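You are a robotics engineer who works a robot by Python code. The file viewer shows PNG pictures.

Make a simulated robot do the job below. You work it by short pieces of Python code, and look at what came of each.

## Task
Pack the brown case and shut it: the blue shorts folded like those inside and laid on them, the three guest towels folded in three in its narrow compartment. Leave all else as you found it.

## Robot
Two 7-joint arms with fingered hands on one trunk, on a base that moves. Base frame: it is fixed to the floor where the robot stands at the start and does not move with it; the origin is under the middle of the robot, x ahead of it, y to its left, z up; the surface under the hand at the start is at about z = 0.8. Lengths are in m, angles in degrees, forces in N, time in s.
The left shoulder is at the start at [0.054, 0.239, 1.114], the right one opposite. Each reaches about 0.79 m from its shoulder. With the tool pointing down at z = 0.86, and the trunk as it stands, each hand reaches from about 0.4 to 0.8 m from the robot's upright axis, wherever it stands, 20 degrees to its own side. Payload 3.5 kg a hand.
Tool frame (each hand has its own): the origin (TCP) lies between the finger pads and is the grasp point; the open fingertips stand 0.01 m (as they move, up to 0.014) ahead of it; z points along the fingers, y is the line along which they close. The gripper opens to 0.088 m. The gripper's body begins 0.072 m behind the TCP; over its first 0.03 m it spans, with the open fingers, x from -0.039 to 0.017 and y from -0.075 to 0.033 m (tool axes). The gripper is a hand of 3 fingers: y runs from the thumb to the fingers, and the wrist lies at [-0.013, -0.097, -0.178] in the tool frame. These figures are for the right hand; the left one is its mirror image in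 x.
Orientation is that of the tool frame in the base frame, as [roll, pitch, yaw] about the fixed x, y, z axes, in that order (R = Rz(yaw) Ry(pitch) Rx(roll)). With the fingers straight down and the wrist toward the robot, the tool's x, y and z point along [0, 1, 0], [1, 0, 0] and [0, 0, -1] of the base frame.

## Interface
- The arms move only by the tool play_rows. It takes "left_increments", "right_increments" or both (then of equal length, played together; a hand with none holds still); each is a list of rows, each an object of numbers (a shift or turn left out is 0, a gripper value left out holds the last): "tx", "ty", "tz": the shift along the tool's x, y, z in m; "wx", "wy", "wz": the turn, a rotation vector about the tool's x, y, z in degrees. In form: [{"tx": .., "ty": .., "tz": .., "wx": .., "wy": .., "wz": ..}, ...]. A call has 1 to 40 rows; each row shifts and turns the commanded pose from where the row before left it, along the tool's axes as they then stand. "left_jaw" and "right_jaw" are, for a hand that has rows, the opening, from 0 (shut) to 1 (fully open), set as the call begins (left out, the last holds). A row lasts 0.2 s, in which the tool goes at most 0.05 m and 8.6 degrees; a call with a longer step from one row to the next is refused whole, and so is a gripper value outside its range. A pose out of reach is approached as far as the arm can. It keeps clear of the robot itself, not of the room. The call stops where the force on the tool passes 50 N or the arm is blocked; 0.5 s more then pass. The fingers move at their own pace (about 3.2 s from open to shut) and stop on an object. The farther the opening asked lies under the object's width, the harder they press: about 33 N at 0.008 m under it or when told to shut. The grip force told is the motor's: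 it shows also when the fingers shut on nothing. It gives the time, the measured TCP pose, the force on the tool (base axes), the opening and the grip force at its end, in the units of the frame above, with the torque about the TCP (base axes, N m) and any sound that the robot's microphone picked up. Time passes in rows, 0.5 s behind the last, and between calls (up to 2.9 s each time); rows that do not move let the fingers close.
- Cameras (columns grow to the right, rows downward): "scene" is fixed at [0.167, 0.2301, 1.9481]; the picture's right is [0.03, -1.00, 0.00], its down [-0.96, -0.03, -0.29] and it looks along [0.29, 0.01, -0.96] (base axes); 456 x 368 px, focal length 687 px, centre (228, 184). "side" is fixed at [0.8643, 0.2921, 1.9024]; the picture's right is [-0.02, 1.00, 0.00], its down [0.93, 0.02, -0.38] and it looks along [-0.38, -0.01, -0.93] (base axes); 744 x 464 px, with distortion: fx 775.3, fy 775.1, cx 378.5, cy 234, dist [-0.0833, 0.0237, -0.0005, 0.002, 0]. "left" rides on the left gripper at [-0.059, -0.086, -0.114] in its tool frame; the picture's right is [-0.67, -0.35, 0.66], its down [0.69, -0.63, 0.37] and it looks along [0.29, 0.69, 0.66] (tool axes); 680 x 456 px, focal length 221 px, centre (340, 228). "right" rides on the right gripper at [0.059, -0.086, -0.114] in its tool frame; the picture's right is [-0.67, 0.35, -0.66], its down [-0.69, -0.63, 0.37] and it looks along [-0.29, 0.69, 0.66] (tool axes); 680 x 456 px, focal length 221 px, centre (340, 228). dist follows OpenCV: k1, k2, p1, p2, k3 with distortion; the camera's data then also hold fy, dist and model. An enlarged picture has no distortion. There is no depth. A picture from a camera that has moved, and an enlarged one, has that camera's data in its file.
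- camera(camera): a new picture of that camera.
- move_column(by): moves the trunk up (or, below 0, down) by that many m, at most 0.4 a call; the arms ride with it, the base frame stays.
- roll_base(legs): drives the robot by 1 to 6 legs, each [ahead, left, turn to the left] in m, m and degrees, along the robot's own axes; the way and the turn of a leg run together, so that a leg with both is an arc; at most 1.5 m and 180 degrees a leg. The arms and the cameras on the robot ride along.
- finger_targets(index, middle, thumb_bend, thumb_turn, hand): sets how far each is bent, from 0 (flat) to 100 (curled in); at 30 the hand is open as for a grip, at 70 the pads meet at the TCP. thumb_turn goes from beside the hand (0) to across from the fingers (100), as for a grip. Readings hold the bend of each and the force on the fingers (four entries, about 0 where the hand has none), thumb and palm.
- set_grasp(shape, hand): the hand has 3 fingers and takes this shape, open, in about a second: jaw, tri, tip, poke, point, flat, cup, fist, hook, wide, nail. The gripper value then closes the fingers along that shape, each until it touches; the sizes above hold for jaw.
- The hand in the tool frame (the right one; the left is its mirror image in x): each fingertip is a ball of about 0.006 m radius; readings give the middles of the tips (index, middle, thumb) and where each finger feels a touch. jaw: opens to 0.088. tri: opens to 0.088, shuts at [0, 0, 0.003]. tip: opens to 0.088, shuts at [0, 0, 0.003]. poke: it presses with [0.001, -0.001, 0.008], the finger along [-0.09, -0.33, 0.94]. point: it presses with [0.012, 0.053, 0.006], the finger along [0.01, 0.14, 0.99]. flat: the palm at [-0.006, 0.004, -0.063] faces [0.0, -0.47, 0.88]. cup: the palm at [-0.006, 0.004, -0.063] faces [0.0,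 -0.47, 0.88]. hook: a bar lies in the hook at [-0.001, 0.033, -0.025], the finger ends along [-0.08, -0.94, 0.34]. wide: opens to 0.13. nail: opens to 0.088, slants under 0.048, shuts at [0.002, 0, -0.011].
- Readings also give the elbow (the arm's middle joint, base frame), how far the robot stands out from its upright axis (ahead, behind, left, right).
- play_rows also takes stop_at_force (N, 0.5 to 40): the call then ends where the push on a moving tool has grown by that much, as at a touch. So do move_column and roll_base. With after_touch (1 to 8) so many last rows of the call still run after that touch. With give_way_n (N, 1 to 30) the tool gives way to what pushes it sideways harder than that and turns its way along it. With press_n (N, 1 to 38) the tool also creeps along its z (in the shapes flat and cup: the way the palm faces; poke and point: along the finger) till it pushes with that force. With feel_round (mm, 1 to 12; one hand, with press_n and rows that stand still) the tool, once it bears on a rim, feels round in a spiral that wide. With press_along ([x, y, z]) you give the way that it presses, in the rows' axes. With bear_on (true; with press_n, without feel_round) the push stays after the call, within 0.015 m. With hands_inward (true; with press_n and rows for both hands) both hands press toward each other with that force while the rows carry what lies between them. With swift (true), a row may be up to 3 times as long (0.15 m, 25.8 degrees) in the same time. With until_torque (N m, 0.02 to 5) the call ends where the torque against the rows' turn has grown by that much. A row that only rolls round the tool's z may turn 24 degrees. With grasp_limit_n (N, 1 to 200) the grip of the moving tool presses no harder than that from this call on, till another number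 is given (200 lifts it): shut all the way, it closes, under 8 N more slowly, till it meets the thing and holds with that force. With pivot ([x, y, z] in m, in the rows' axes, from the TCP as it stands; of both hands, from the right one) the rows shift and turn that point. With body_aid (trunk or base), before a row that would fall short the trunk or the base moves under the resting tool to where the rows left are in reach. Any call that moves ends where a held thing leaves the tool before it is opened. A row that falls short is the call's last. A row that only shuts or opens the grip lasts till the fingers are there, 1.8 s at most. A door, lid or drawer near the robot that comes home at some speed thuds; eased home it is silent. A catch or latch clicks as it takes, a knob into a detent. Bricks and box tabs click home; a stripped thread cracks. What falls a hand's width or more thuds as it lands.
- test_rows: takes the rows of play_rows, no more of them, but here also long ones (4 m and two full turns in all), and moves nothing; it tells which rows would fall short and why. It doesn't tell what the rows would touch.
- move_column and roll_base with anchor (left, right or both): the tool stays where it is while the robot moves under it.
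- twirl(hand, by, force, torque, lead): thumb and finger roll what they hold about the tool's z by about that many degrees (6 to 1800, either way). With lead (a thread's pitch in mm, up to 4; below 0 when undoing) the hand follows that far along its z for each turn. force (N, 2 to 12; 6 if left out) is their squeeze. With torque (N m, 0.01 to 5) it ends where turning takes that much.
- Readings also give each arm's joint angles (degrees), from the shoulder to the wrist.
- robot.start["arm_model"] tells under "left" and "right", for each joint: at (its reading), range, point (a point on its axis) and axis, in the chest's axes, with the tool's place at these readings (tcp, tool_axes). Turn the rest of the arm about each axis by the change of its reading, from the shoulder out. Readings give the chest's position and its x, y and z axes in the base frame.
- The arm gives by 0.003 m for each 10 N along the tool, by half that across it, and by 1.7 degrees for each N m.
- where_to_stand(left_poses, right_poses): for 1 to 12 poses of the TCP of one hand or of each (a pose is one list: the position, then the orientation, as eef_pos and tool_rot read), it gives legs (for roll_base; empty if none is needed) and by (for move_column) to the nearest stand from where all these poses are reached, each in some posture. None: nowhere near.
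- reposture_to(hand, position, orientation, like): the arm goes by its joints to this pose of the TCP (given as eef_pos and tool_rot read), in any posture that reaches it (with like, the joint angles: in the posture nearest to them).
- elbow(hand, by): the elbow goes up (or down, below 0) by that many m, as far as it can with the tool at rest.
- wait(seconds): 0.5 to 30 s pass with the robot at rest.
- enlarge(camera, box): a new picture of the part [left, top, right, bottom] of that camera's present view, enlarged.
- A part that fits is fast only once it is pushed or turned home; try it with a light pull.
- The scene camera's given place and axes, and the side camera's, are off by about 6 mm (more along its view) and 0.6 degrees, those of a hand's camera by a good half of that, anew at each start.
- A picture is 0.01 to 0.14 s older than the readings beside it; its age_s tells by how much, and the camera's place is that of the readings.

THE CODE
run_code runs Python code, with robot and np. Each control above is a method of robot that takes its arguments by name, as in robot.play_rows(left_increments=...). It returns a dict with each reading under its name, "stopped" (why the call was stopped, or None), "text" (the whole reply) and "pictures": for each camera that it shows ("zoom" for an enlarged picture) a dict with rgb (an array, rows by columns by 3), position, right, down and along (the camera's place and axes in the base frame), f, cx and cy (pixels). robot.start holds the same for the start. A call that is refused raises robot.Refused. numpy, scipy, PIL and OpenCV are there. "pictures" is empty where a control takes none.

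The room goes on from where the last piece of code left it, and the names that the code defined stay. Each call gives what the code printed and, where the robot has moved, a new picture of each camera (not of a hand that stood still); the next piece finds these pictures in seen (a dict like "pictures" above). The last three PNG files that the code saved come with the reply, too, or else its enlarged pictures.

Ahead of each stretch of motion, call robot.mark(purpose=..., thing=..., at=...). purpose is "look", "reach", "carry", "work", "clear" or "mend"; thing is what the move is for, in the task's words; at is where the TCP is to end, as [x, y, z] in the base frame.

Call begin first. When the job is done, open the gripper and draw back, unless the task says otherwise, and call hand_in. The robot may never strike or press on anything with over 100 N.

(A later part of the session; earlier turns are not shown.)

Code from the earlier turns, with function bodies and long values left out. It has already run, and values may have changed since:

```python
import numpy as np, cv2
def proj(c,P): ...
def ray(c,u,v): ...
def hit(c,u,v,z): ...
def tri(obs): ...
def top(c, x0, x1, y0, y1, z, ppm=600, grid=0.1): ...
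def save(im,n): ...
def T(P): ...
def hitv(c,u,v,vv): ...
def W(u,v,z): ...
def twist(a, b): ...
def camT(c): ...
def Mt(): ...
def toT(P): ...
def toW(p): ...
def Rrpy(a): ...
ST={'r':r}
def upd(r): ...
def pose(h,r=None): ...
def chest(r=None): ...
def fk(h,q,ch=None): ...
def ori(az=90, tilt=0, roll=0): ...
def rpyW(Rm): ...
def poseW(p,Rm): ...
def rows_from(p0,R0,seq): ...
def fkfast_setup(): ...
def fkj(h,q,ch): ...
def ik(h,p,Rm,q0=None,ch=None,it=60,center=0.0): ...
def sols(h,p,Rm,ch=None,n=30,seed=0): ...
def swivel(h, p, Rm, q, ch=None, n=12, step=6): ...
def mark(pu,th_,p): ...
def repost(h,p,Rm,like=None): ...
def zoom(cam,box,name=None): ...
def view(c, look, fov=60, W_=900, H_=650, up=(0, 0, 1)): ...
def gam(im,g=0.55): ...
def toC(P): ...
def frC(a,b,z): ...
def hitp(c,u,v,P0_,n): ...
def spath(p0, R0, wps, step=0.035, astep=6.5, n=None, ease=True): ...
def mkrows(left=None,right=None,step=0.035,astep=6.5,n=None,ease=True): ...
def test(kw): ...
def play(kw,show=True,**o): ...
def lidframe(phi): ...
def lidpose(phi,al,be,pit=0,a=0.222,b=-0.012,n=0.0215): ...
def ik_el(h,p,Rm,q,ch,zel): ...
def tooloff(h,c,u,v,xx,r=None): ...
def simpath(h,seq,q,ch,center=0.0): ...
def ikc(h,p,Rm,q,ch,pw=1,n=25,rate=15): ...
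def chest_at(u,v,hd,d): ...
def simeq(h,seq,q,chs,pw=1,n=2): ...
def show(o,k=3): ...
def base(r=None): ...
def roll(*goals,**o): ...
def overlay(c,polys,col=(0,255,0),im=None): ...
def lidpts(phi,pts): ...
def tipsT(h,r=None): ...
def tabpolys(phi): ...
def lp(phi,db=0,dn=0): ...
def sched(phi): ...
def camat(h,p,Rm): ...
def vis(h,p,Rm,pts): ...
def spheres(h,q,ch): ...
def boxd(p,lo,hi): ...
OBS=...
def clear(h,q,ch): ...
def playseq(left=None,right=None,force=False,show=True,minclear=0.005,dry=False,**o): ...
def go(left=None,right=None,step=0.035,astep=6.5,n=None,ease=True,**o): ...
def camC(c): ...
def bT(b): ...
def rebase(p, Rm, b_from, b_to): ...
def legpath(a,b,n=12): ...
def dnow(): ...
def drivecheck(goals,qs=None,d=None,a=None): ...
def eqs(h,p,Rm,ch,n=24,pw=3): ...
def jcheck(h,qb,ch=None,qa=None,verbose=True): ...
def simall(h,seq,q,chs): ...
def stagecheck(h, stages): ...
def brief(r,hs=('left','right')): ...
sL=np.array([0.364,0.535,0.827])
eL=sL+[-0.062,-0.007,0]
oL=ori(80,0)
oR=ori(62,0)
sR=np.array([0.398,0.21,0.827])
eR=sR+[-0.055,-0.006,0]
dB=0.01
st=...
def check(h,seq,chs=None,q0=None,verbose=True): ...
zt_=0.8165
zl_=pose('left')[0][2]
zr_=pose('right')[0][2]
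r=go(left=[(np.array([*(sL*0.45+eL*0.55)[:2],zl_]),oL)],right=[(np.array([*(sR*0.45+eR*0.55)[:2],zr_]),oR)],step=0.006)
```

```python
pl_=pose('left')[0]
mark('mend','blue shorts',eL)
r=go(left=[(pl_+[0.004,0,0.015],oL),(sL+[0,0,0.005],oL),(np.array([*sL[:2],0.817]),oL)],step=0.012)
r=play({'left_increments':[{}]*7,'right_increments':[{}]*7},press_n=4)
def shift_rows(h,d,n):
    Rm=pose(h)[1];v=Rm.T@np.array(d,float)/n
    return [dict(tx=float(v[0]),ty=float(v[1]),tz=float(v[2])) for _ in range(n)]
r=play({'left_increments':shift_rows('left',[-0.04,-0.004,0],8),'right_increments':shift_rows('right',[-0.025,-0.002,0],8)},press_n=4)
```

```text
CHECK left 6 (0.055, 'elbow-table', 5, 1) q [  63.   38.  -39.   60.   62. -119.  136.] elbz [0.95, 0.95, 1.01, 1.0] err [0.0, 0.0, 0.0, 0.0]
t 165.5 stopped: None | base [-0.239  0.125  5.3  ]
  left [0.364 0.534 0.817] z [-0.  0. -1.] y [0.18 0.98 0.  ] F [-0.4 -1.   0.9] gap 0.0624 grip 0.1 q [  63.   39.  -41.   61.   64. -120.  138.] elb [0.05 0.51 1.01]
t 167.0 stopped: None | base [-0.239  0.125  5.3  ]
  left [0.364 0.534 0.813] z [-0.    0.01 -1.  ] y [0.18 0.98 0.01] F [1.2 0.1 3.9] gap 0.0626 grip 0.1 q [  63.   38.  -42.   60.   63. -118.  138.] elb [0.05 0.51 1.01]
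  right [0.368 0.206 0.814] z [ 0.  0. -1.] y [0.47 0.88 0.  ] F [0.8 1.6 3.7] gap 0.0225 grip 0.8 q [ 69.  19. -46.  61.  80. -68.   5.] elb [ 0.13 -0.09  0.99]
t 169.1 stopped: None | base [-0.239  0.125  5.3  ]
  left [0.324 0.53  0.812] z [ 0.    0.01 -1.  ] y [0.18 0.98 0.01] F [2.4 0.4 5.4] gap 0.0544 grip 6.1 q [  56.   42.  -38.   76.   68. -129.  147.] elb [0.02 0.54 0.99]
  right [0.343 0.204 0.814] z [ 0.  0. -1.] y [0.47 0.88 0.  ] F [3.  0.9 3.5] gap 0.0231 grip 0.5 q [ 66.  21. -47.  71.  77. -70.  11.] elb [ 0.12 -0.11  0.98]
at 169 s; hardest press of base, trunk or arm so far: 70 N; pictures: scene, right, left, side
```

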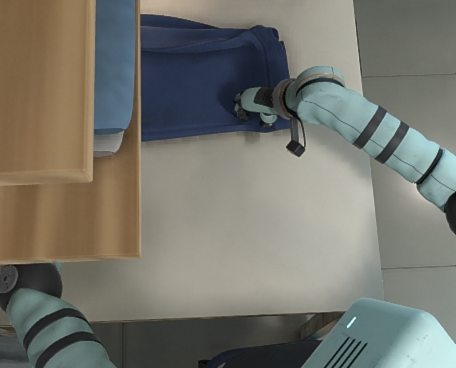

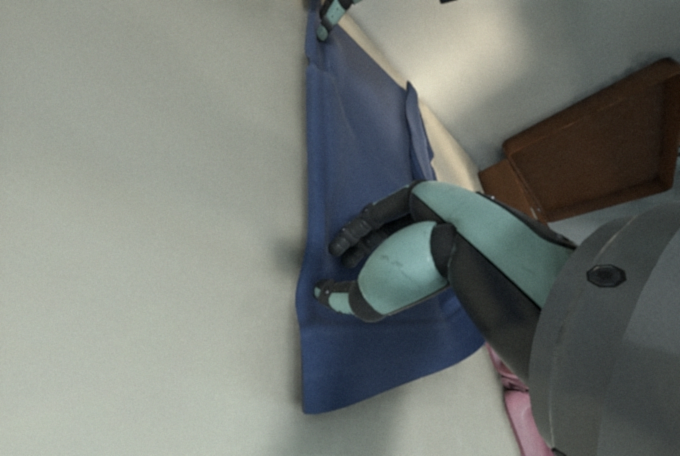

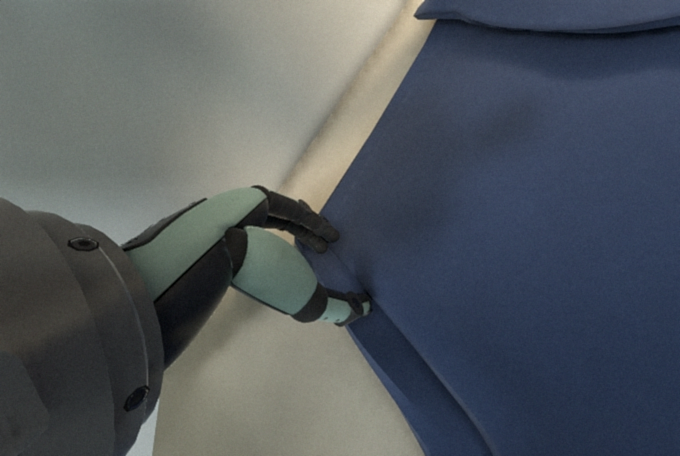

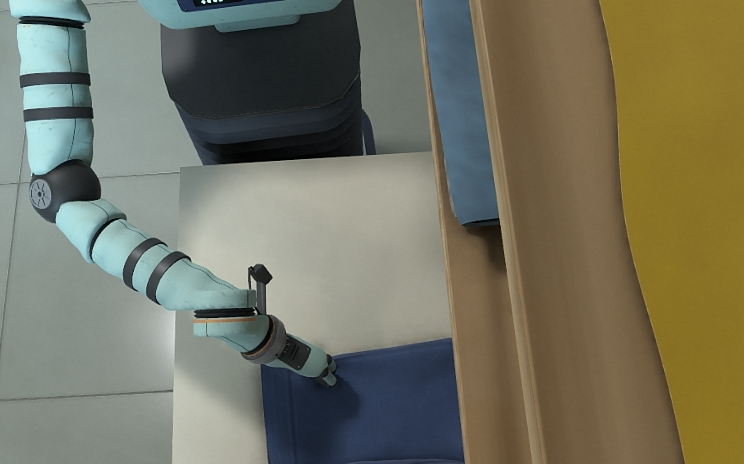

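```python
r=play({'left_increments':shift_rows('left',[-0.018,-0.002,0],4),'right_increments':shift_rows('right',[-0.01,-0.001,0],4)},press_n=4)
pl_=pose('left')[0];pr_=pose('right')[0]
mark('clear','blue shorts',[0.41,0.17,0.93])
r=go(left=[(pl_+[0,0,0.025],oL),(np.array([0.42,0.50,0.92]),ori(30,5))],right=[(pr_+[0,0,0.025],oR),(np.array([0.41,0.19,0.93]),ori(55,8))],left_jaw=0.3,right_jaw=0.3)
zs_=zoom('scene',[130,0,330,160]);zr=zoom('right',[130,10,400,456]);zl=zoom('left',[330,100,680,456])
save(gam(zr['rgb'],.6),'a.png');save(gam(zl['rgb'],.6),'b.png')
save(gam(np.hstack([top(zs_,0.25,0.67,0.05,0.7,0.812,ppm=1000,grid=0.05),top(zr,0.25,0.67,0.05,0.7,0.812,ppm=1000,grid=0.05),top(zl,0.25,0.67,0.05,0.7,0.812,ppm=1000,grid=0.05)]),.6),'c.png')
```

```text
t 170.6 stopped: None | base [-0.239  0.125  5.3  ]
  left [0.307 0.528 0.812] z [ 0.    0.01 -1.  ] y [0.18 0.98 0.01] F [4.  1.1 4.7] gap 0.0389 grip 0.1 q [  52.   44.  -37.   82.   71. -134.  151.] elb [0.01 0.55 0.98]
  right [0.334 0.203 0.813] z [ 0.  0. -1.] y [0.47 0.88 0.  ] F [3.2 1.7 3.6] gap 0.0229 grip 0.8 q [ 64.  22. -47.  74.  76. -70.  14.] elb [ 0.12 -0.12  0.98]
CHECK left 10 (0.036, 'elbow-door', 4, 1) q [ 66.  48. -38.  73.  60. -91.  82.] elbz [0.96, 1.06, 1.04, 1.04] err [0.0, 0.0, 0.0, 0.0]
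CHECK right 10 (0.062, 'palm-table', 0, 1) q [ 76.  25. -41.  66.  83. -70.  13.] elbz [1.02, 1.04, 1.03, 1.04] err [0.0, 0.0, 0.0, 0.0]
t 171.5 stopped: stopped in row 3 (left hand): the held thing left the tool; the commanded pose is now the measured one | base [-0.239  0.125  5.3  ]
  left [0.309 0.528 0.854] z [-0.  0. -1.] y [0.28 0.96 0.  ] F [ 2.5  0.3 -0.6] gap 0.0229 grip 0.0 q [  54.   47.  -34.   87.   76. -138.  147.] elb [0.01 0.56 0.99]
  right [0.333 0.203 0.84 ] z [ 0.  0. -1.] y [0.47 0.88 0.  ] F [ 0.7  0.7 -0.7] gap 0.0277 grip 0.0 q [ 66.  24. -47.  77.  79. -74.  17.] elb [ 0.13 -0.12  0.99]
  > stopped in row 3 (left hand): the held thing left the tool; the commanded pose is now the measured one
at 172 s; hardest press of base, trunk or arm so far: 70 N; pictures: scene, right, left, side, a.png, b.png, c.png
```

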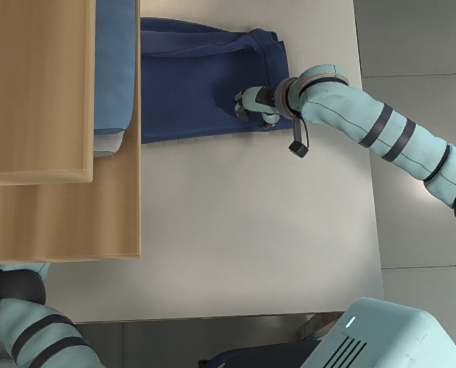

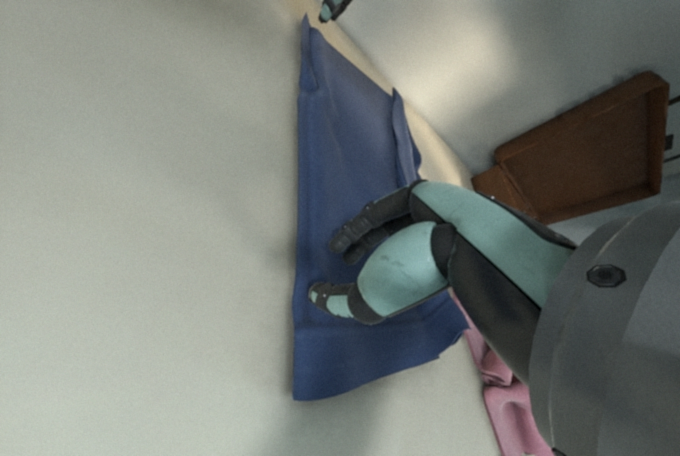

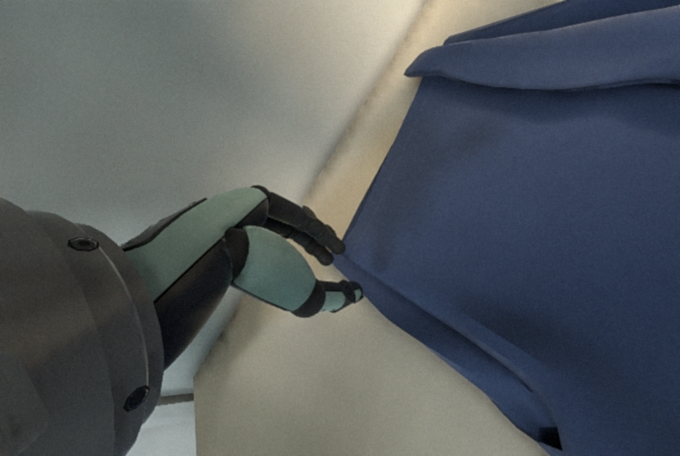

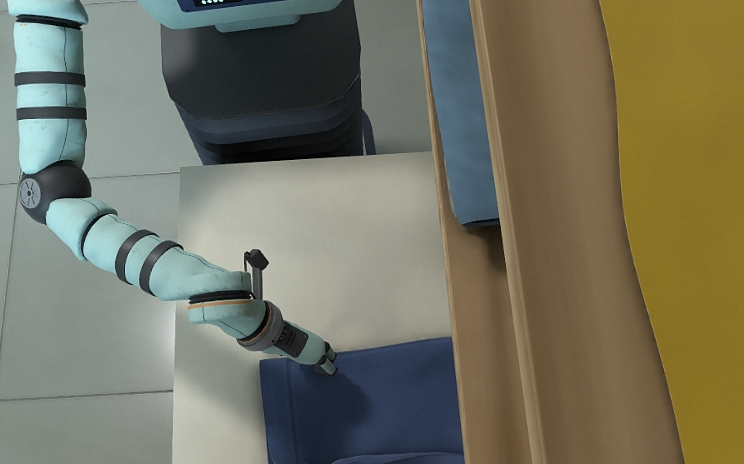

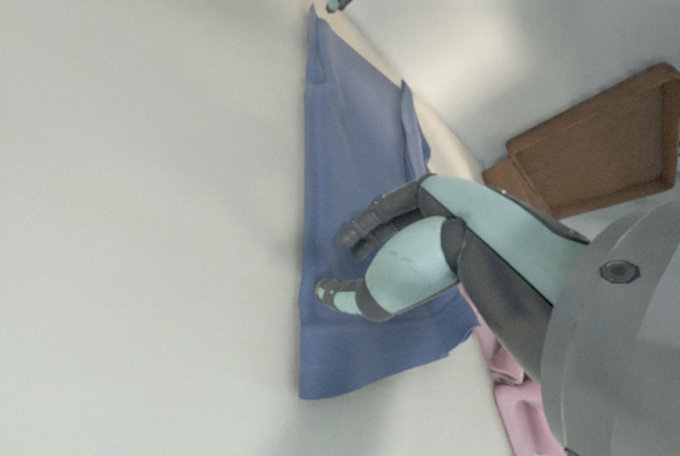

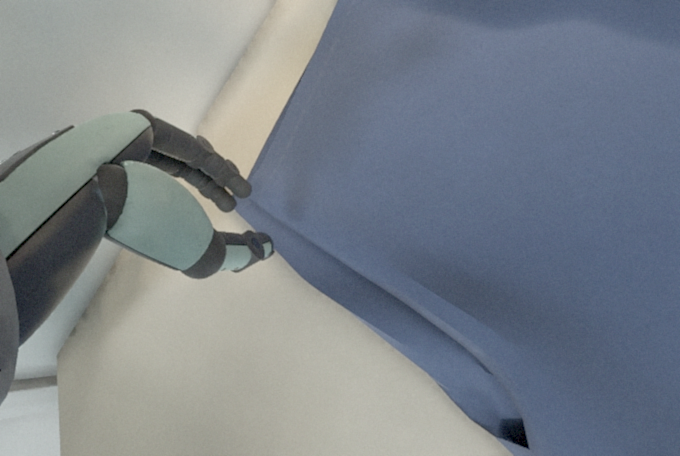

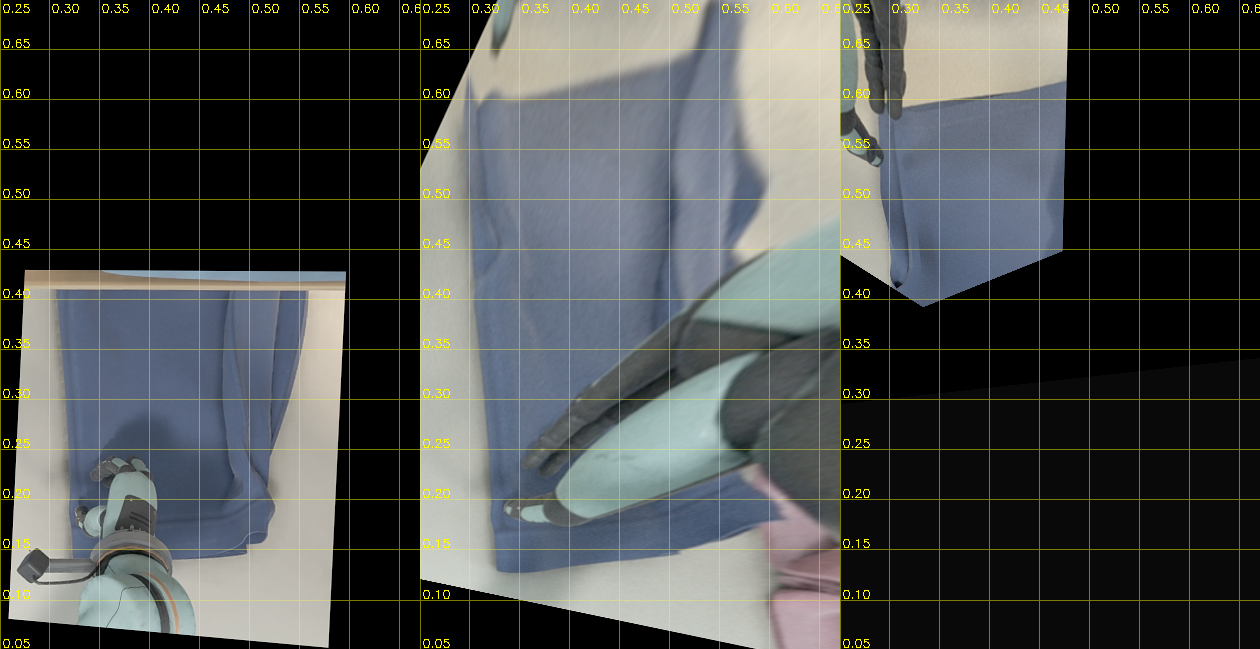

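```python
pl_,oL=pose('left');pr_,oR=pose('right')
dB=-0.055
SC2=(0.41,-0.32,94)
CR=rebase(np.array([0.50,0.13,0.95]),ori(112,0),base(),SC2);print(CR[0])
w1L=[(pl_+[0.02,-0.01,0.05],ori(60,0)),(np.array([0.44,0.36,0.94]),ori(10,8))]
w1R=[(pr_+[0,0,0.05],oR),(CR[0]+[0.02,-0.03,0.065],CR[1])]
w2L=[(np.array([0.495,0.21,0.86]),ori(-10,14)),(np.array([0.505,0.195,0.826]),ori(-12,14))]
w3L=[(np.array([0.53,0.29,0.825]),ori(-5,16)),(np.array([0.54,0.42,0.825]),ori(4,18)),(np.array([0.553,0.55,0.825]),ori(13,24)),(np.array([0.557,0.64,0.826]),ori(19,30))]
stagecheck('left',[('rows',w1L),('colride',dB),('rows',w2L),('rows',w3L)]);stagecheck('right',[('rows',w1R),('colride',dB)]);
```

```text
[0.213 0.045 0.95 ]
[12, 16, 23, 38] CHECK left 38 (0.013, 'elbow-table', 15, 0) q [ 83.  38. -48.  11.  65. -14.  12.] elbz [0.99, 0.99, 0.99, 0.99] err [0.007, 0.007, 0.007, 0.007]
[10, 14] CHECK right 14 (0.101, 'palm-table', 0, 3) q [ 83.  75. -46. 136. 101. -99.  93.] elbz [1.08, 1.11, 1.04, 1.08] err [0.0, 0.0, 0.0, 0.0]
at 172 s; hardest press of base, trunk or arm so far: 70 N; pictures: none, as the robot has not moved
```

```python
dB=-0.06
w3L[-1]=(np.array([0.556,0.635,0.827]),ori(19,34))
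mark('mend','blue shorts',w2L[-1][0])
r=go(left=w1L,right=w1R,left_jaw=0.06,right_jaw=0.52)
r=upd(robot.move_column(by=float(dB-dnow())));brief(r)
r=go(left=w2L)
mark('mend','blue shorts',w3L[-1][0])
r=go(left=w3L+[(np.array([0.54,0.635,0.87]),ori(19,28))],step=0.02)
```

```text
CHECK left 12 (0.035, 'elbow-door', 3, 1) q [ 72.  38. -43.  75.  59. -86.  73.] elbz [0.97, 1.06, 1.04, 1.05] err [0.0, 0.0, 0.0, 0.0]
CHECK right 12 (0.097, 'palm-table', 0, 0) q [ 75.  70. -46. 130.  97. -98.  88.] elbz [1.15, 1.18, 1.11, 1.13] err [0.0, 0.0, 0.0, 0.0]
t 175.0 stopped: None | base [-0.239  0.125  5.3  ]
  left [0.44  0.359 0.941] z [ 0.14  0.03 -0.99] y [0.98 0.17 0.14] F [ 0.6 -0.6 -1.7] gap 0.0059 grip 0.1 q [ 71.  37. -40.  76.  58. -88.  73.] elb [0.08 0.5  1.04]
  right [0.232 0.014 1.014] z [-0.  0. -1.] y [ 0.92  0.4  -0.  ] F [ 1.3 -0.3  0.1] gap 0.0449 grip 0.1 q [  70.   67.  -40.  130.   98. -104.   88.] elb [ 0.08 -0.3   1.11]
t 176.4 stopped: None | base [-0.239  0.125  5.3  ]
  left [0.439 0.36  0.873] z [ 0.14  0.02 -0.99] y [0.98 0.17 0.14] F [ 1.1  1.3 -0.2] gap 0.0059 grip 0.1 q [  67.   30.  -19.   87.   52. -105.   69.] elb [0.09 0.48 0.9 ]
  right [0.232 0.013 0.946] z [-0. -0. -1.] y [ 0.92  0.4  -0.  ] F [ 2.8  1.3 -0.3] gap 0.0449 grip 0.0 q [ 88.  79. -52. 137. 100. -94.  92.] elb [ 0.09 -0.32  1.09]
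CHECK left 7 (0.012, 'elbow-table', 0, 2) q [ 80.  16. -36.  57.  43. -65.  46.] elbz [0.91, 0.95, 0.93, 0.93] err [0.0, 0.0, 0.0, 0.0]
t 178.3 stopped: None | base [-0.239  0.125  5.3  ]
  left [0.506 0.195 0.824] z [ 0.24 -0.05 -0.97] y [ 0.95 -0.2   0.24] F [ 0.2  0.7 -0.4] gap 0.0061 grip 0.0 q [ 79.  15. -32.  57.  41. -67.  45.] elb [0.13 0.38 0.93]
CHECK left 29 (0.035, 'elbow-table', 0, 2) q [ 75.  45. -24.  38.  42. -38.  31.] elbz [0.95, 0.98, 0.97, 0.97] err [0.0, 0.0, 0.0, 0.0]
t 185.3 stopped: None | base [-0.239  0.125  5.3  ]
  left [0.541 0.635 0.869] z [ 0.44  0.15 -0.88] y [0.84 0.28 0.47] F [ 2.9  0.6 -1.2] gap 0.0061 grip 0.0 q [ 75.  46. -24.  40.  42. -38.  32.] elb [0.09 0.54 0.97]
at 185 s; hardest press of base, trunk or arm so far: 70 N; pictures: scene, right, left, side
```

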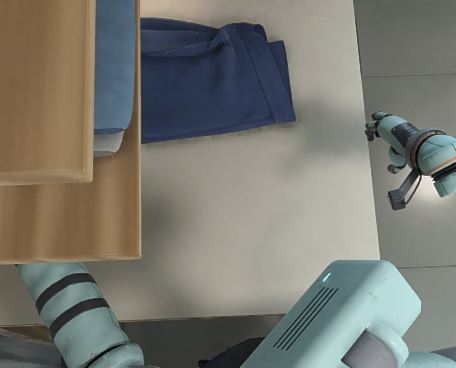

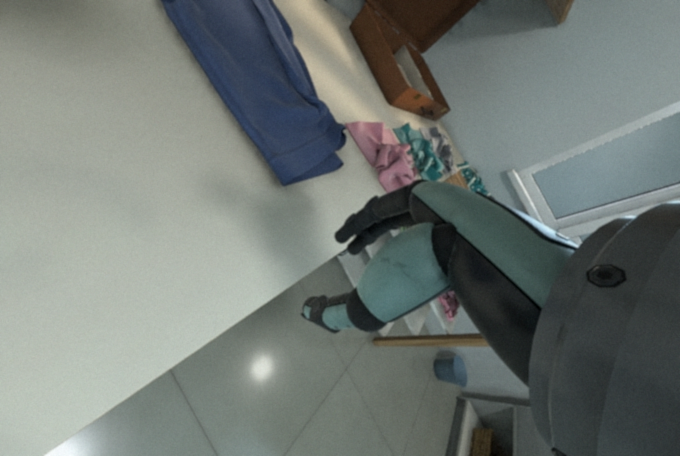

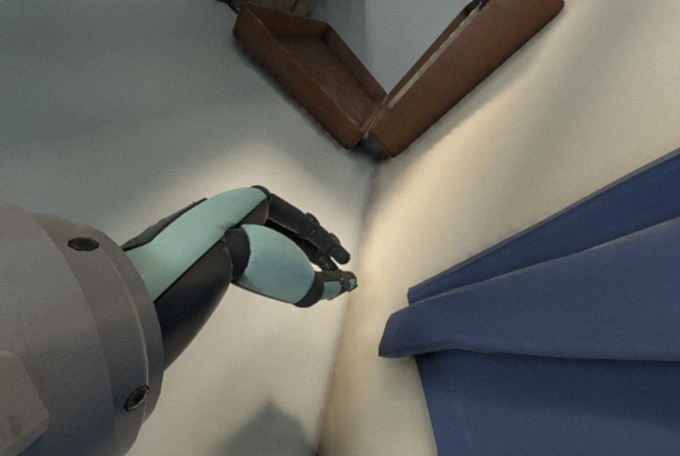

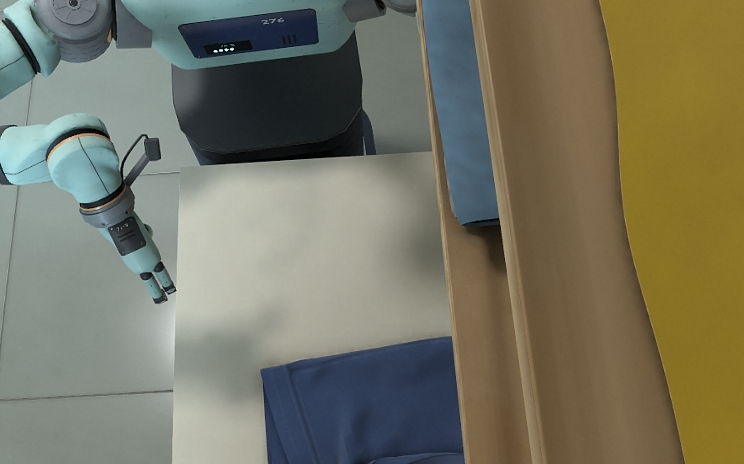

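```python
zs_=zoom('scene',[130,0,330,160]);save(cv2.resize(gam(zs_['rgb'],.55),None,fx=2,fy=2,interpolation=cv2.INTER_CUBIC),'a.png')
zl=zoom('left',[360,170,680,400]);save(gam(zl['rgb'],.55),'b.png')
zr=zoom('right',[190,0,390,200]);save(gam(zr['rgb'],.55),'c.png')
```

```text
at 185 s; hardest press of base, trunk or arm so far: 70 N; pictures: a.png, b.png, c.png
```

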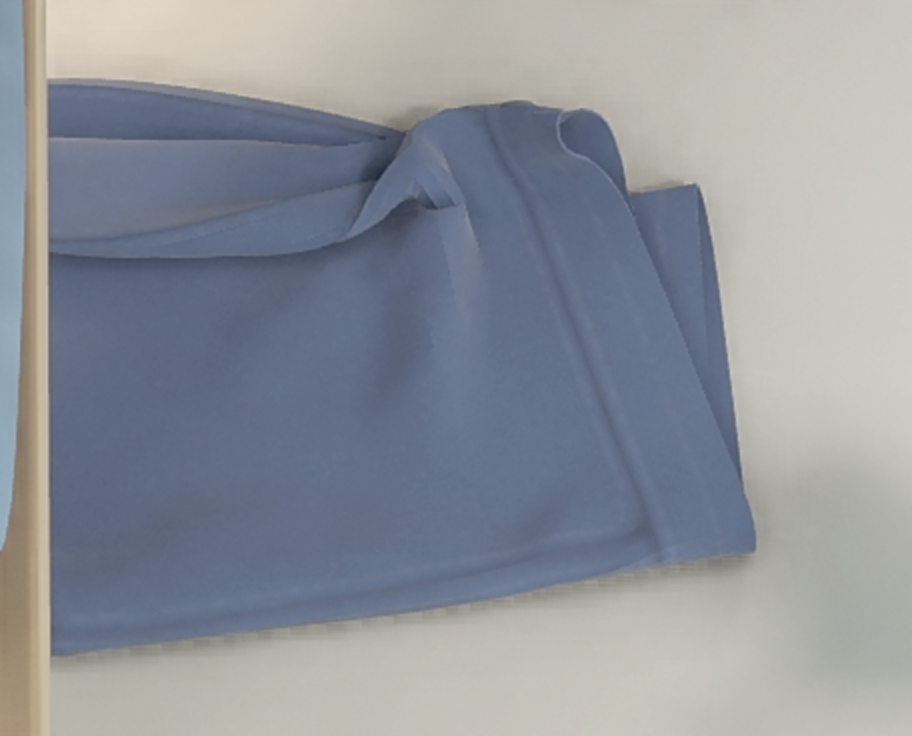

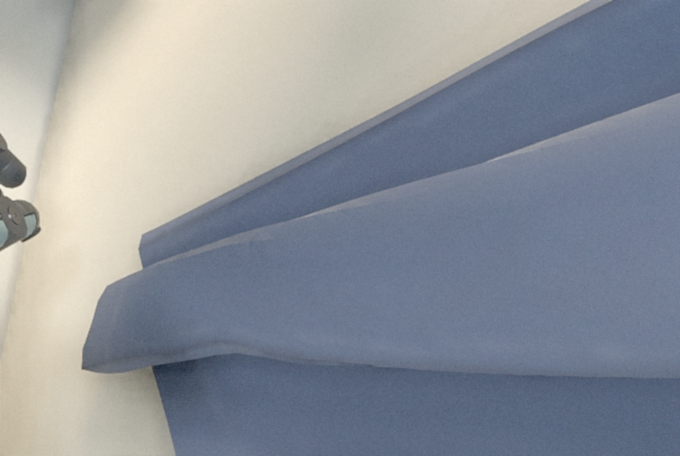

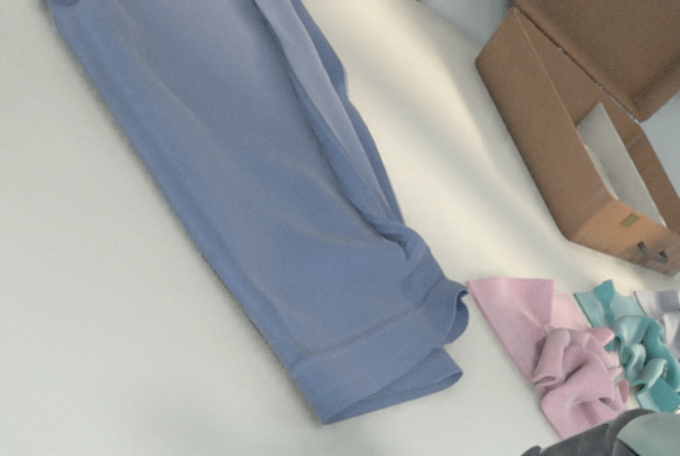

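```python
def baseclear(b):
    o,M=bT(b);w=9
    for lg in [(0.04,0.04),(1.03,0.055),(1.045,0.0),(1.12,-0.69)]+[(1.10,v) for v in np.arange(-0.65,0,0.05)]:
        l=np.abs(M.T@(np.array([*lg,0])-o))[:2]-0.133
        w=min(w,np.linalg.norm(np.maximum(l,0))-0.1-0.025)
    return w
def drivecheck(goals,qs=None,d=None,a=None):
    a=a or base();d=dnow() if d is None else d;w={'left':(9,),'right':(9,)};wb=9;wl=9
    for g in goals:
        for i,b in enumerate(legpath(a,g,20)):
            for h in w:
                q=np.array(qs[h] if qs else ST['r'][h+'_joint angles'],float);c=clear(h,q,chest_at(*b,d))
                if c[0]<w[h][0]:w[h]=(round(float(c[0]),3),c[1],np.round(b,2))
            wb=min(wb,boxd(np.array([b[0],b[1],0.7]),*OBS['table'])-0.205,boxd(np.array([b[0],b[1],0.7]),*OBS['side'])-0.205);wl=min(wl,baseclear(b))
        a=g
    print('DRIVE',w,'column',round(wb,3),'legs',round(wl,3));return min(w['left'][0],w['right'][0])
SC2=(0.41,-0.255,94)
CL=rebase(np.array([0.29,0.2,0.95]),ori(72,0),base(),SC2);print(CL[0])
wL=[(np.array([0.46,0.55,0.93]),ori(12,12)),CL]
_,el=stagecheck('left',[('rows',wL)])
goals=[(-0.31,-0.12,25),(0.12,-0.37,68),SC2]
drivecheck(goals,{'left':el[3][0],'right':ST['r']['right_joint angles']});print('now legs',baseclear(base()))
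mark('clear','blue shorts',CL[0])
r=go(left=wL,left_jaw=0.52)
assert drivecheck(goals)>0.02
mark('reach','blue shorts',[0.53,0.22,0.946])
r=roll(*goals)
```

```text
[0.213 0.255 0.95 ]
[18] CHECK left 18 (0.002, 'elbow-door', 10, 1) q [  88.   61.  -48.  132.  102. -109.  101.] elbz [1.09, 1.12, 1.01, 1.05] err [0.0, 0.0, 0.0, 0.0]
DRIVE {'left': (0.059, 'elbow-wall', array([-0.24,  0.11,  6.29])), 'right': (0.185, 'palm-table', array([ 0.15, -0.36, 70.6 ]))} column 0.02 legs 0.017
now legs 0.012012366977149962
CHECK left 18 (0.002, 'elbow-door', 10, 1) q [  88.   60.  -48.  132.  102. -109.  101.] elbz [1.09, 1.12, 1.01, 1.05] err [0.0, 0.0, 0.0, 0.0]
Traceback (most recent call last):
  File "code95", line 25, in <module>
    r=go(left=wL,left_jaw=0.52)
  File "code46", line 30, in go
    return playseq(**seqs,**o)
  File "code46", line 16, in playseq
    if d<minclear and not dry: raise RuntimeError('clearance %s %.3f'%(h,d))
                               ^^^^^^^^^^^^^^^^^^^^^^^^^^^^^^^^^^^^^^^^^^^^^
RuntimeError: clearance left 0.002
at 185 s; hardest press of base, trunk or arm so far: 70 N; pictures: none, as the robot has not moved
```

```python
wL=[(np.array([0.47,0.42,0.94]),ori(8,8)),(np.array([0.34,0.28,0.95]),ori(-6,0)),CL]
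r=go(left=wL,left_jaw=0.52)
assert drivecheck(goals)>0.02
mark('reach','blue shorts',[0.53,0.22,0.946])
r=roll(*goals)
```

```text
CHECK left 19 (0.049, 'elbow-wall', 18, 1) q [  85.   58.  -44.  132.  103. -114.  102.] elbz [1.09, 1.12, 0.97, 1.04] err [0.0, 0.0, 0.0, 0.0]
t 190.2 stopped: None | base [-0.239  0.125  5.3  ]
  left [0.214 0.255 0.952] z [-0. -0. -1.] y [ 0.96 -0.29 -0.  ] F [ 0.5 -0.   0.7] gap 0.0449 grip 0.0 q [  77.   47.  -32.  131.  109. -134.  108.] elb [0.09 0.54 0.98]
DRIVE {'left': (0.089, 'elbow-table', array([-0.24,  0.11,  6.29])), 'right': (0.186, 'palm-table', array([-0.24,  0.11,  6.29]))} column 0.02 legs 0.017
t 196.5 stopped: None | base [ 0.409 -0.254 93.8  ]
  left [0.29  0.203 0.953] z [ 0.  0. -1.] y [0.3  0.95 0.  ] F [1.2 0.9 0.7] gap 0.0449 grip 0.0 q [  77.   48.  -32.  132.  110. -134.  108.] elb [0.01 0.09 0.98]
  right [0.532 0.218 0.946] z [-0.  0. -1.] y [-0.38  0.92  0.  ] F [-0.2  0.5  0.5] gap 0.0449 grip 0.1 q [ 88.  79. -51. 137. 100. -93.  92.] elb [0.86 0.07 1.09]
at 196 s; hardest press of base, trunk or arm so far: 70 N; pictures: scene, right, left, side
```

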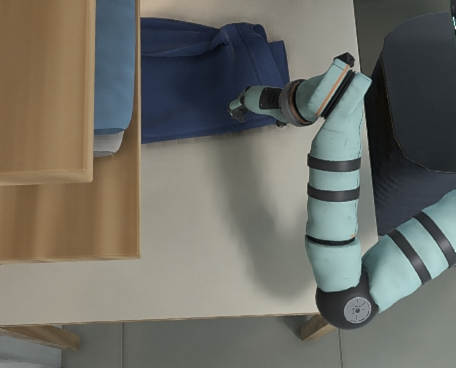

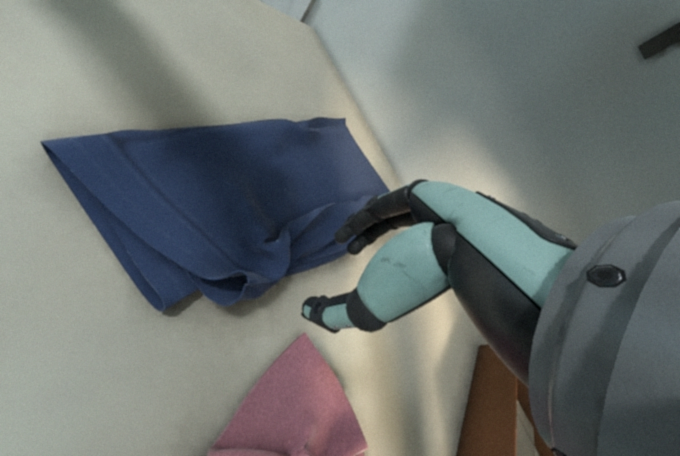

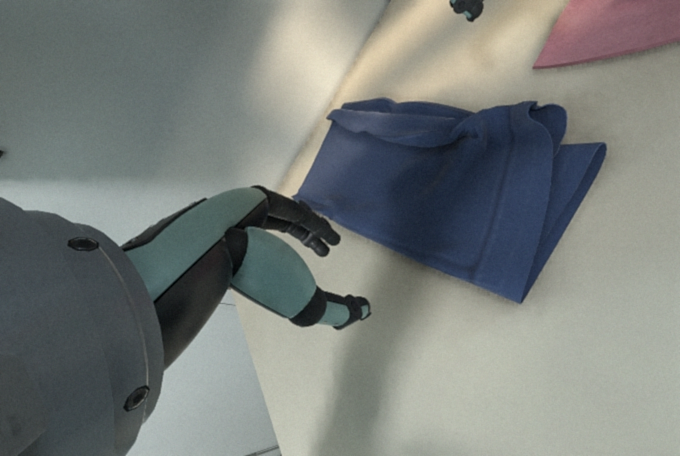

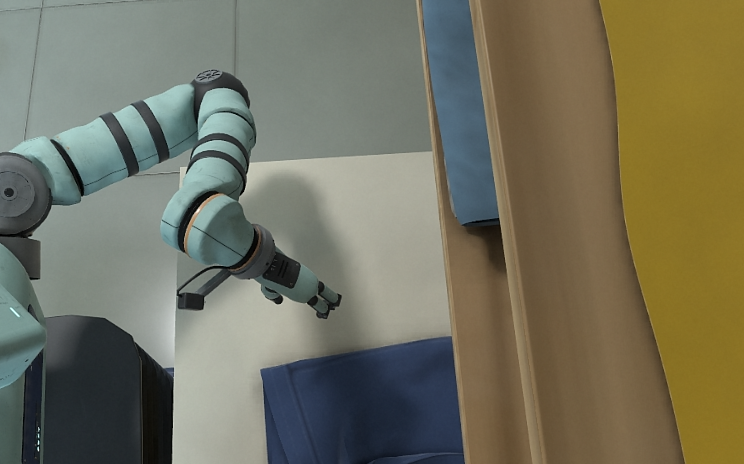

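```python
R15=camT(seen['right']);L15=camT(seen['left'])
zl=zoom('left',[290,70,620,310]);save(gam(zl['rgb'],.55),'a.png')
zr=zoom('right',[30,100,400,330]);save(gam(zr['rgb'],.55),'b.png')
print('fold waist',tri([(R15,41,142),(L15,521,304)]),'bottom corner',tri([(R15,161,311),(L15,606,143)]),'hem inner',tri([(R15,344,118),(L15,298,195)]))
save(gam(np.hstack([top(zr,0.25,0.67,0.05,0.7,0.812,ppm=1000,grid=0.05),top(zl,0.25,0.67,0.05,0.7,0.812,ppm=1000,grid=0.05),top(zs_,0.25,0.67,0.05,0.7,0.812,ppm=1000,grid=0.05)]),.6),'c.png')
```

```text
fold waist (array([0.337, 0.135, 0.815]), array([0.002, 0.002])) bottom corner (array([0.498, 0.151, 0.811]), array([0.004, 0.004])) hem inner (array([0.302, 0.563, 0.829]), array([0.005, 0.005]))
at 196 s; hardest press of base, trunk or arm so far: 70 N; pictures: a.png, b.png, c.png
```

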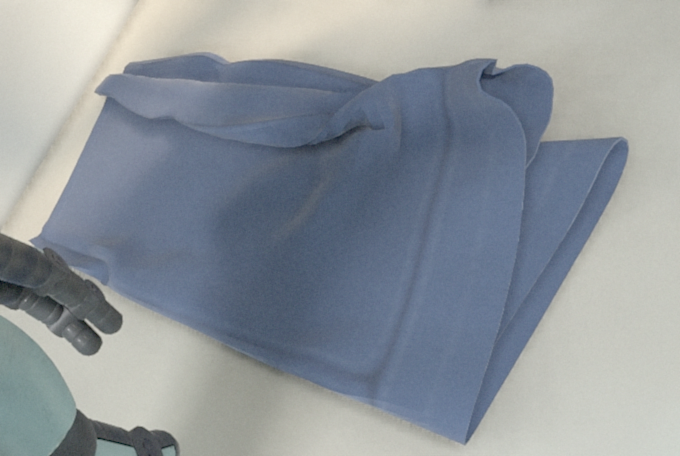

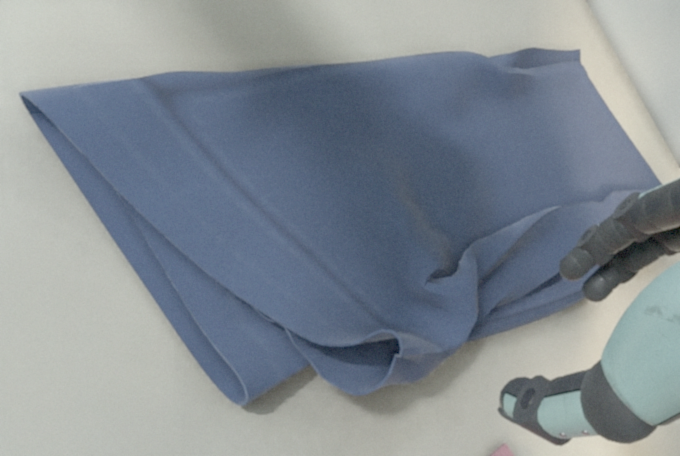

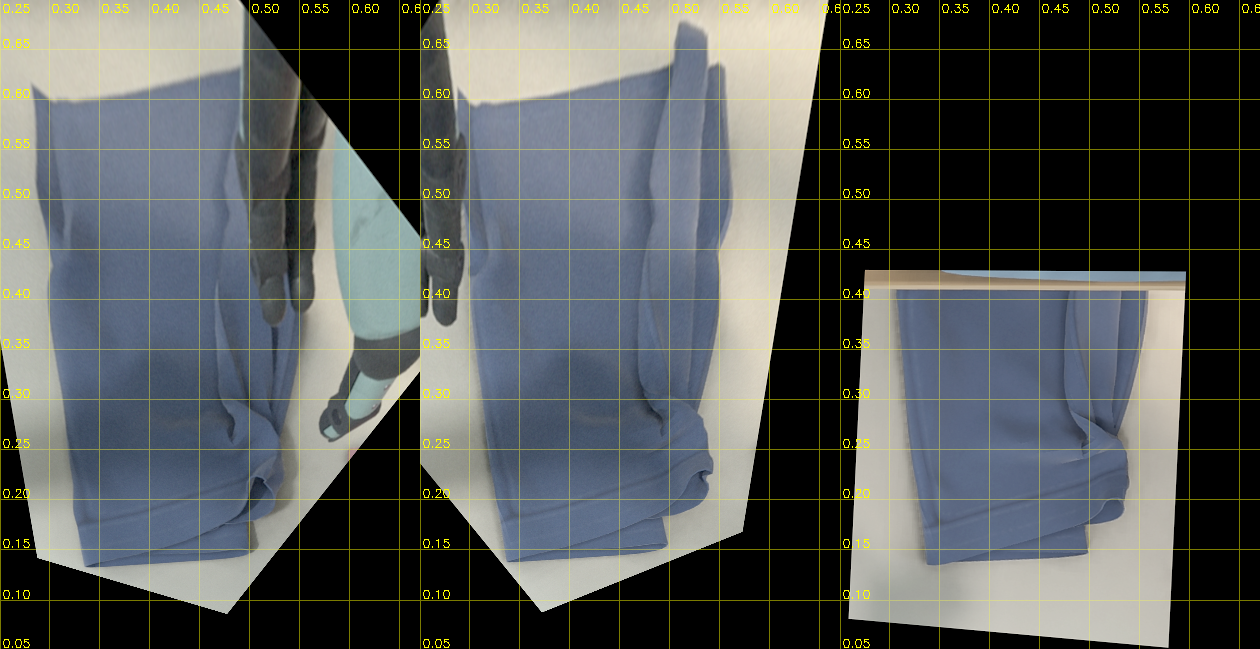

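```python
oR=ori(90,3)
w1=[(np.array([0.46,0.39,0.88]),ori(95,3)),(np.array([0.44,0.425,0.8215]),oR)]
w2=[(np.array([0.49,0.425,0.8215]),oR),(np.array([0.535,0.425,0.825]),oR),(np.array([0.60,0.425,0.822]),oR),(np.array([0.615,0.42,0.87]),oR)]
stagecheck('right',[('rows',w1),('rows',w2)])
mark('mend','blue shorts',w2[-2][0])
r=go(right=w1,right_jaw=1.0,step=0.025)
r=go(right=w2,step=0.016)
zl=zoom('left',[290,70,620,310]);save(gam(zl['rgb'],.55),'a.png')
```

```text
[9, 16] CHECK right 16 (-0.02, 'elbow-table', 11, 0) q [ 80.  66. -56.  95.  77. -81.  79.] elbz [0.92, 1.0, 1.03, 1.03] err [0.0, 0.0, 0.0, 0.0]
CHECK right 13 (-0.004, 'elbow-table', 12, 0) q [ 88.  39. -66.  82.  68. -88.  95.] elbz [0.86, 0.97, 1.0, 1.0] err [0.0, 0.0, 0.0, 0.0]
Traceback (most recent call last):
  File "code98", line 7, in <module>
    r=go(right=w1,right_jaw=1.0,step=0.025)
  File "code46", line 30, in go
    return playseq(**seqs,**o)
  File "code46", line 16, in playseq
    if d<minclear and not dry: raise RuntimeError('clearance %s %.3f'%(h,d))
                               ^^^^^^^^^^^^^^^^^^^^^^^^^^^^^^^^^^^^^^^^^^^^^
RuntimeError: clearance right -0.004
at 196 s; hardest press of base, trunk or arm so far: 70 N; pictures: none, as the robot has not moved
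```

```python
oR=ori(98,0)
w1=[(np.array([0.46,0.39,0.88]),ori(100,0)),(np.array([0.438,0.425,0.8205]),oR)]
w2=[(np.array([0.49,0.425,0.8205]),oR),(np.array([0.535,0.425,0.824]),oR),(np.array([0.605,0.425,0.821]),ori(104,0)),(np.array([0.62,0.42,0.87]),ori(104,0))]
stagecheck('right',[('rows',w1),('rows',w2)])
r=go(right=w1,right_jaw=1.0,step=0.025,minclear=-0.01)
assert toT(r['right_elbow'])[2]>0.95
r=go(right=w2,step=0.016,minclear=-0.01)
zl=zoom('left',[290,70,620,310]);save(gam(zl['rgb'],.55),'a.png')
```

```text
[9, 17] CHECK right 17 (0.016, 'elbow-table', 10, 0) q [ 78.  66. -53.  91.  86. -74.  55.] elbz [0.97, 1.01, 1.03, 1.03] err [0.0, 0.0, 0.0, 0.0]
CHECK right 13 (0.024, 'elbow-table', 12, 0) q [ 87.  39. -64.  80.  72. -83.  82.] elbz [0.89, 0.98, 0.99, 1.0] err [0.0, 0.0, 0.0, 0.0]
t 200.2 stopped: None | base [ 0.409 -0.254 93.8  ]
  right [0.437 0.428 0.818] z [ 0.  0. -1.] y [-0.14  0.99  0.  ] F [0.5 0.5 1.3] gap 0.0859 grip 0.0 q [ 87.  39. -63.  80.  72. -84.  82.] elb [0.7  0.17 1.  ]
CHECK right 16 (0.021, 'elbow-table', 4, 0) q [ 77.  66. -51.  92.  86. -76.  56.] elbz [0.97, 1.01, 1.03, 1.02] err [0.0, 0.0, 0.0, 0.0]
t 203.8 stopped: None | base [ 0.409 -0.254 93.8  ]
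  right [0.621 0.419 0.87 ] z [-0. -0. -1.] y [-0.24  0.97 -0.  ] F [ 1.6  0.1 -0.8] gap 0.0861 grip 0.1 q [ 78.  68. -53.  92.  87. -75.  56.] elb [0.84 0.1  1.03]
at 204 s; hardest press of base, trunk or arm so far: 70 N; pictures: scene, right, side, a.png
```

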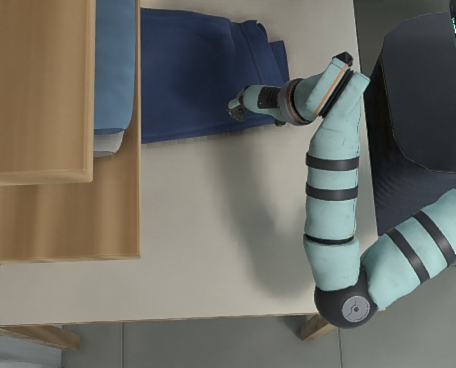

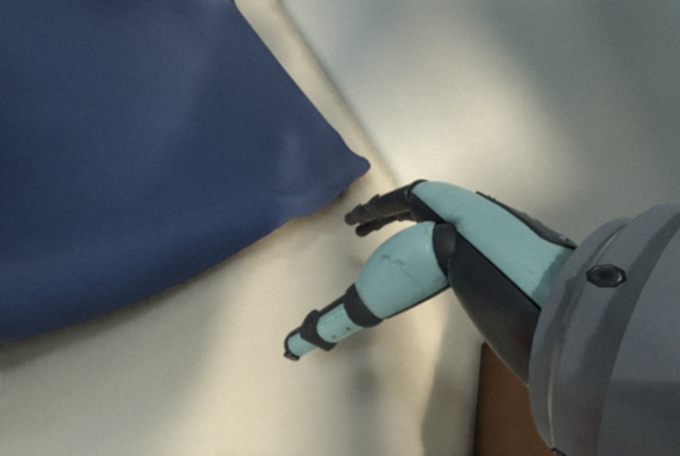

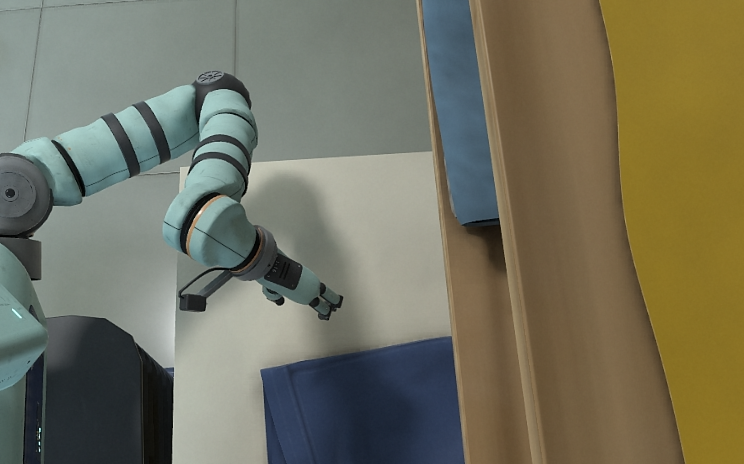

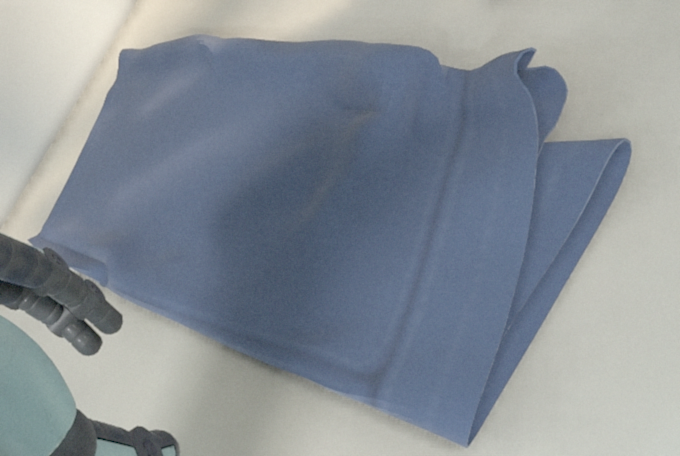

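```python
zs_=zoom('scene',[130,0,330,160]);R16=camT(seen['right'])
save(gam(np.hstack([top(R16,0.25,0.67,0.05,0.7,0.812,ppm=1000,grid=0.05),top(zl,0.25,0.67,0.05,0.7,0.812,ppm=1000,grid=0.05),top(zs_,0.25,0.67,0.05,0.7,0.812,ppm=1000,grid=0.05)]),.6),'c.png')
zq=zoom('scene',[210,5,310,86]);save(cv2.resize(gam(zq['rgb'],.55),None,fx=1.5,fy=1.5,interpolation=cv2.INTER_CUBIC),'a.png')
```

```text
at 204 s; hardest press of base, trunk or arm so far: 70 N; pictures: c.png, a.png
```

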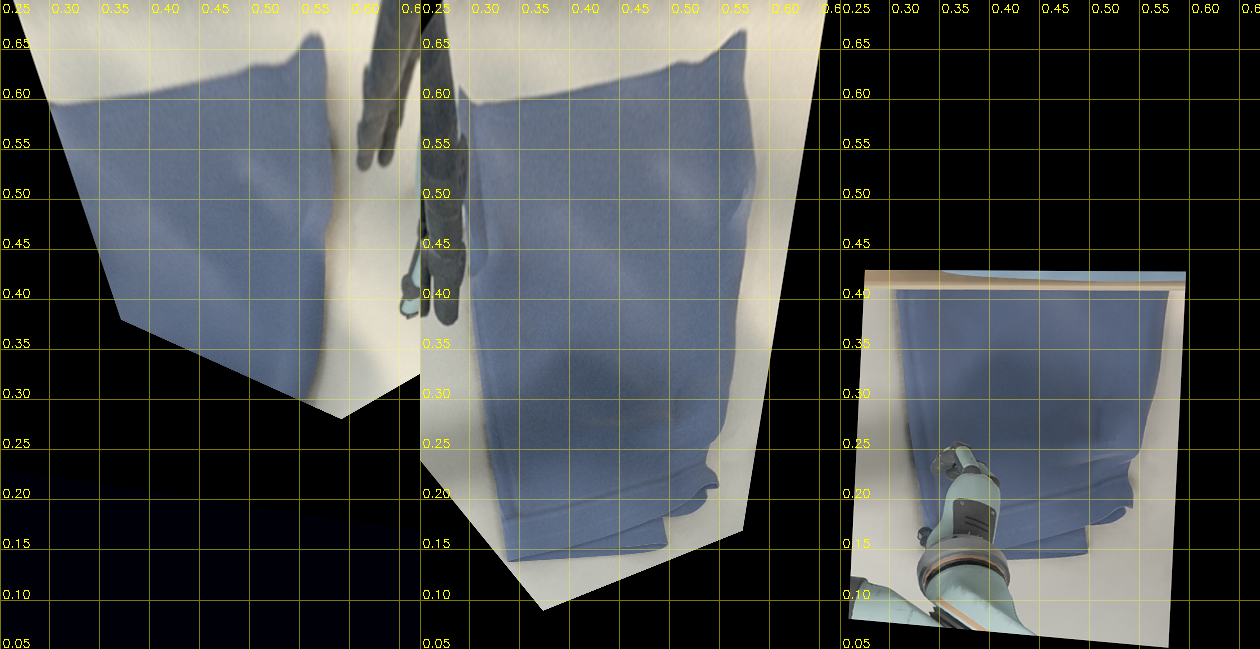

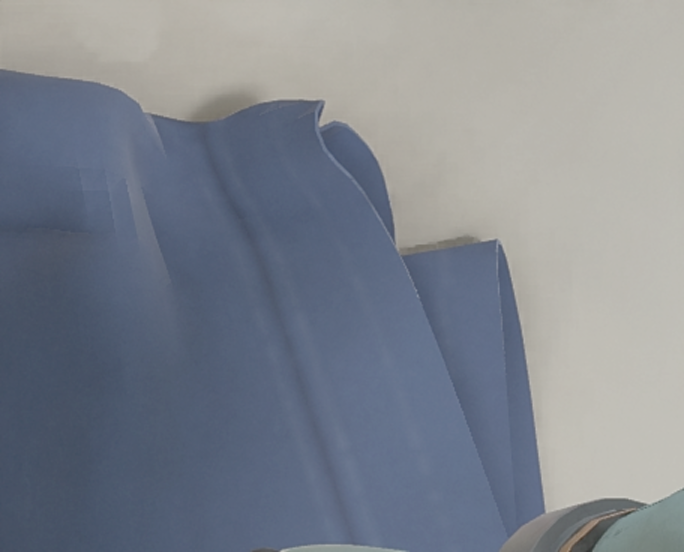

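```python
oR=ori(115,0);sR=np.array([0.522,0.208,0.816])
w1=[(np.array([0.55,0.27,0.89]),ori(110,0)),(sR+[0,0,0.02],oR),(sR,oR)]
stagecheck('right',[('rows',w1),('rows',[(sR+[-0.022,-0.04,-0.004],oR)])])
mark('mend','blue shorts',sR+[-0.022,-0.04,0])
r=go(right=w1,right_jaw=0.12,step=0.022,minclear=-0.01)
r=play({'right_increments':[{}]*6},press_n=4)
r=play({'right_increments':shift_rows('right',[-0.024,-0.04,0],8)},press_n=4)
zl=zoom('left',[290,70,620,310]);save(gam(zl['rgb'],.55),'a.png')
```

```text
[9, 11] CHECK right 11 (-0.059, 'elbow-table', 10, 1) q [  28.   -3.   -9.  142.   69. -157.   65.] elbz [0.76, 0.76, 0.75, 0.75] err [0.001, 0.001, 0.001, 0.001]
CHECK right 15 (0.055, 'palm-table', 14, 3) q [ 70.  70. -61. 139.  70. -86.  93.] elbz [0.96, 1.0, 1.0, 1.01] err [0.0, 0.0, 0.0, 0.0]
t 207.3 stopped: None | base [ 0.409 -0.254 93.8  ]
  right [0.523 0.208 0.816] z [ 0.  0. -1.] y [-0.42  0.91  0.  ] F [-0.1 -0.2  2.6] gap 0.0092 grip 0.2 q [ 71.  71. -61. 139.  70. -86.  93.] elb [0.86 0.08 1.01]
t 209.0 stopped: None | base [ 0.409 -0.254 93.8  ]
  right [0.523 0.208 0.814] z [ 0.  0. -1.] y [-0.42  0.91  0.  ] F [-0.4  0.3  1.6] gap 0.008 grip 1.9 q [ 70.  71. -61. 139.  69. -86.  93.] elb [0.86 0.08 1.01]
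t 211.0 stopped: None | base [ 0.409 -0.254 93.8  ]
  right [0.499 0.169 0.813] z [ 0.  0. -1.] y [-0.42  0.91  0.  ] F [3.7 2.4 4.8] gap 0.0057 grip 0.0 q [ 72.  66. -64. 145.  70. -97. 106.] elb [0.84 0.1  1.  ]
at 211 s; hardest press of base, trunk or arm so far: 70 N; pictures: scene, right, side, a.png
```

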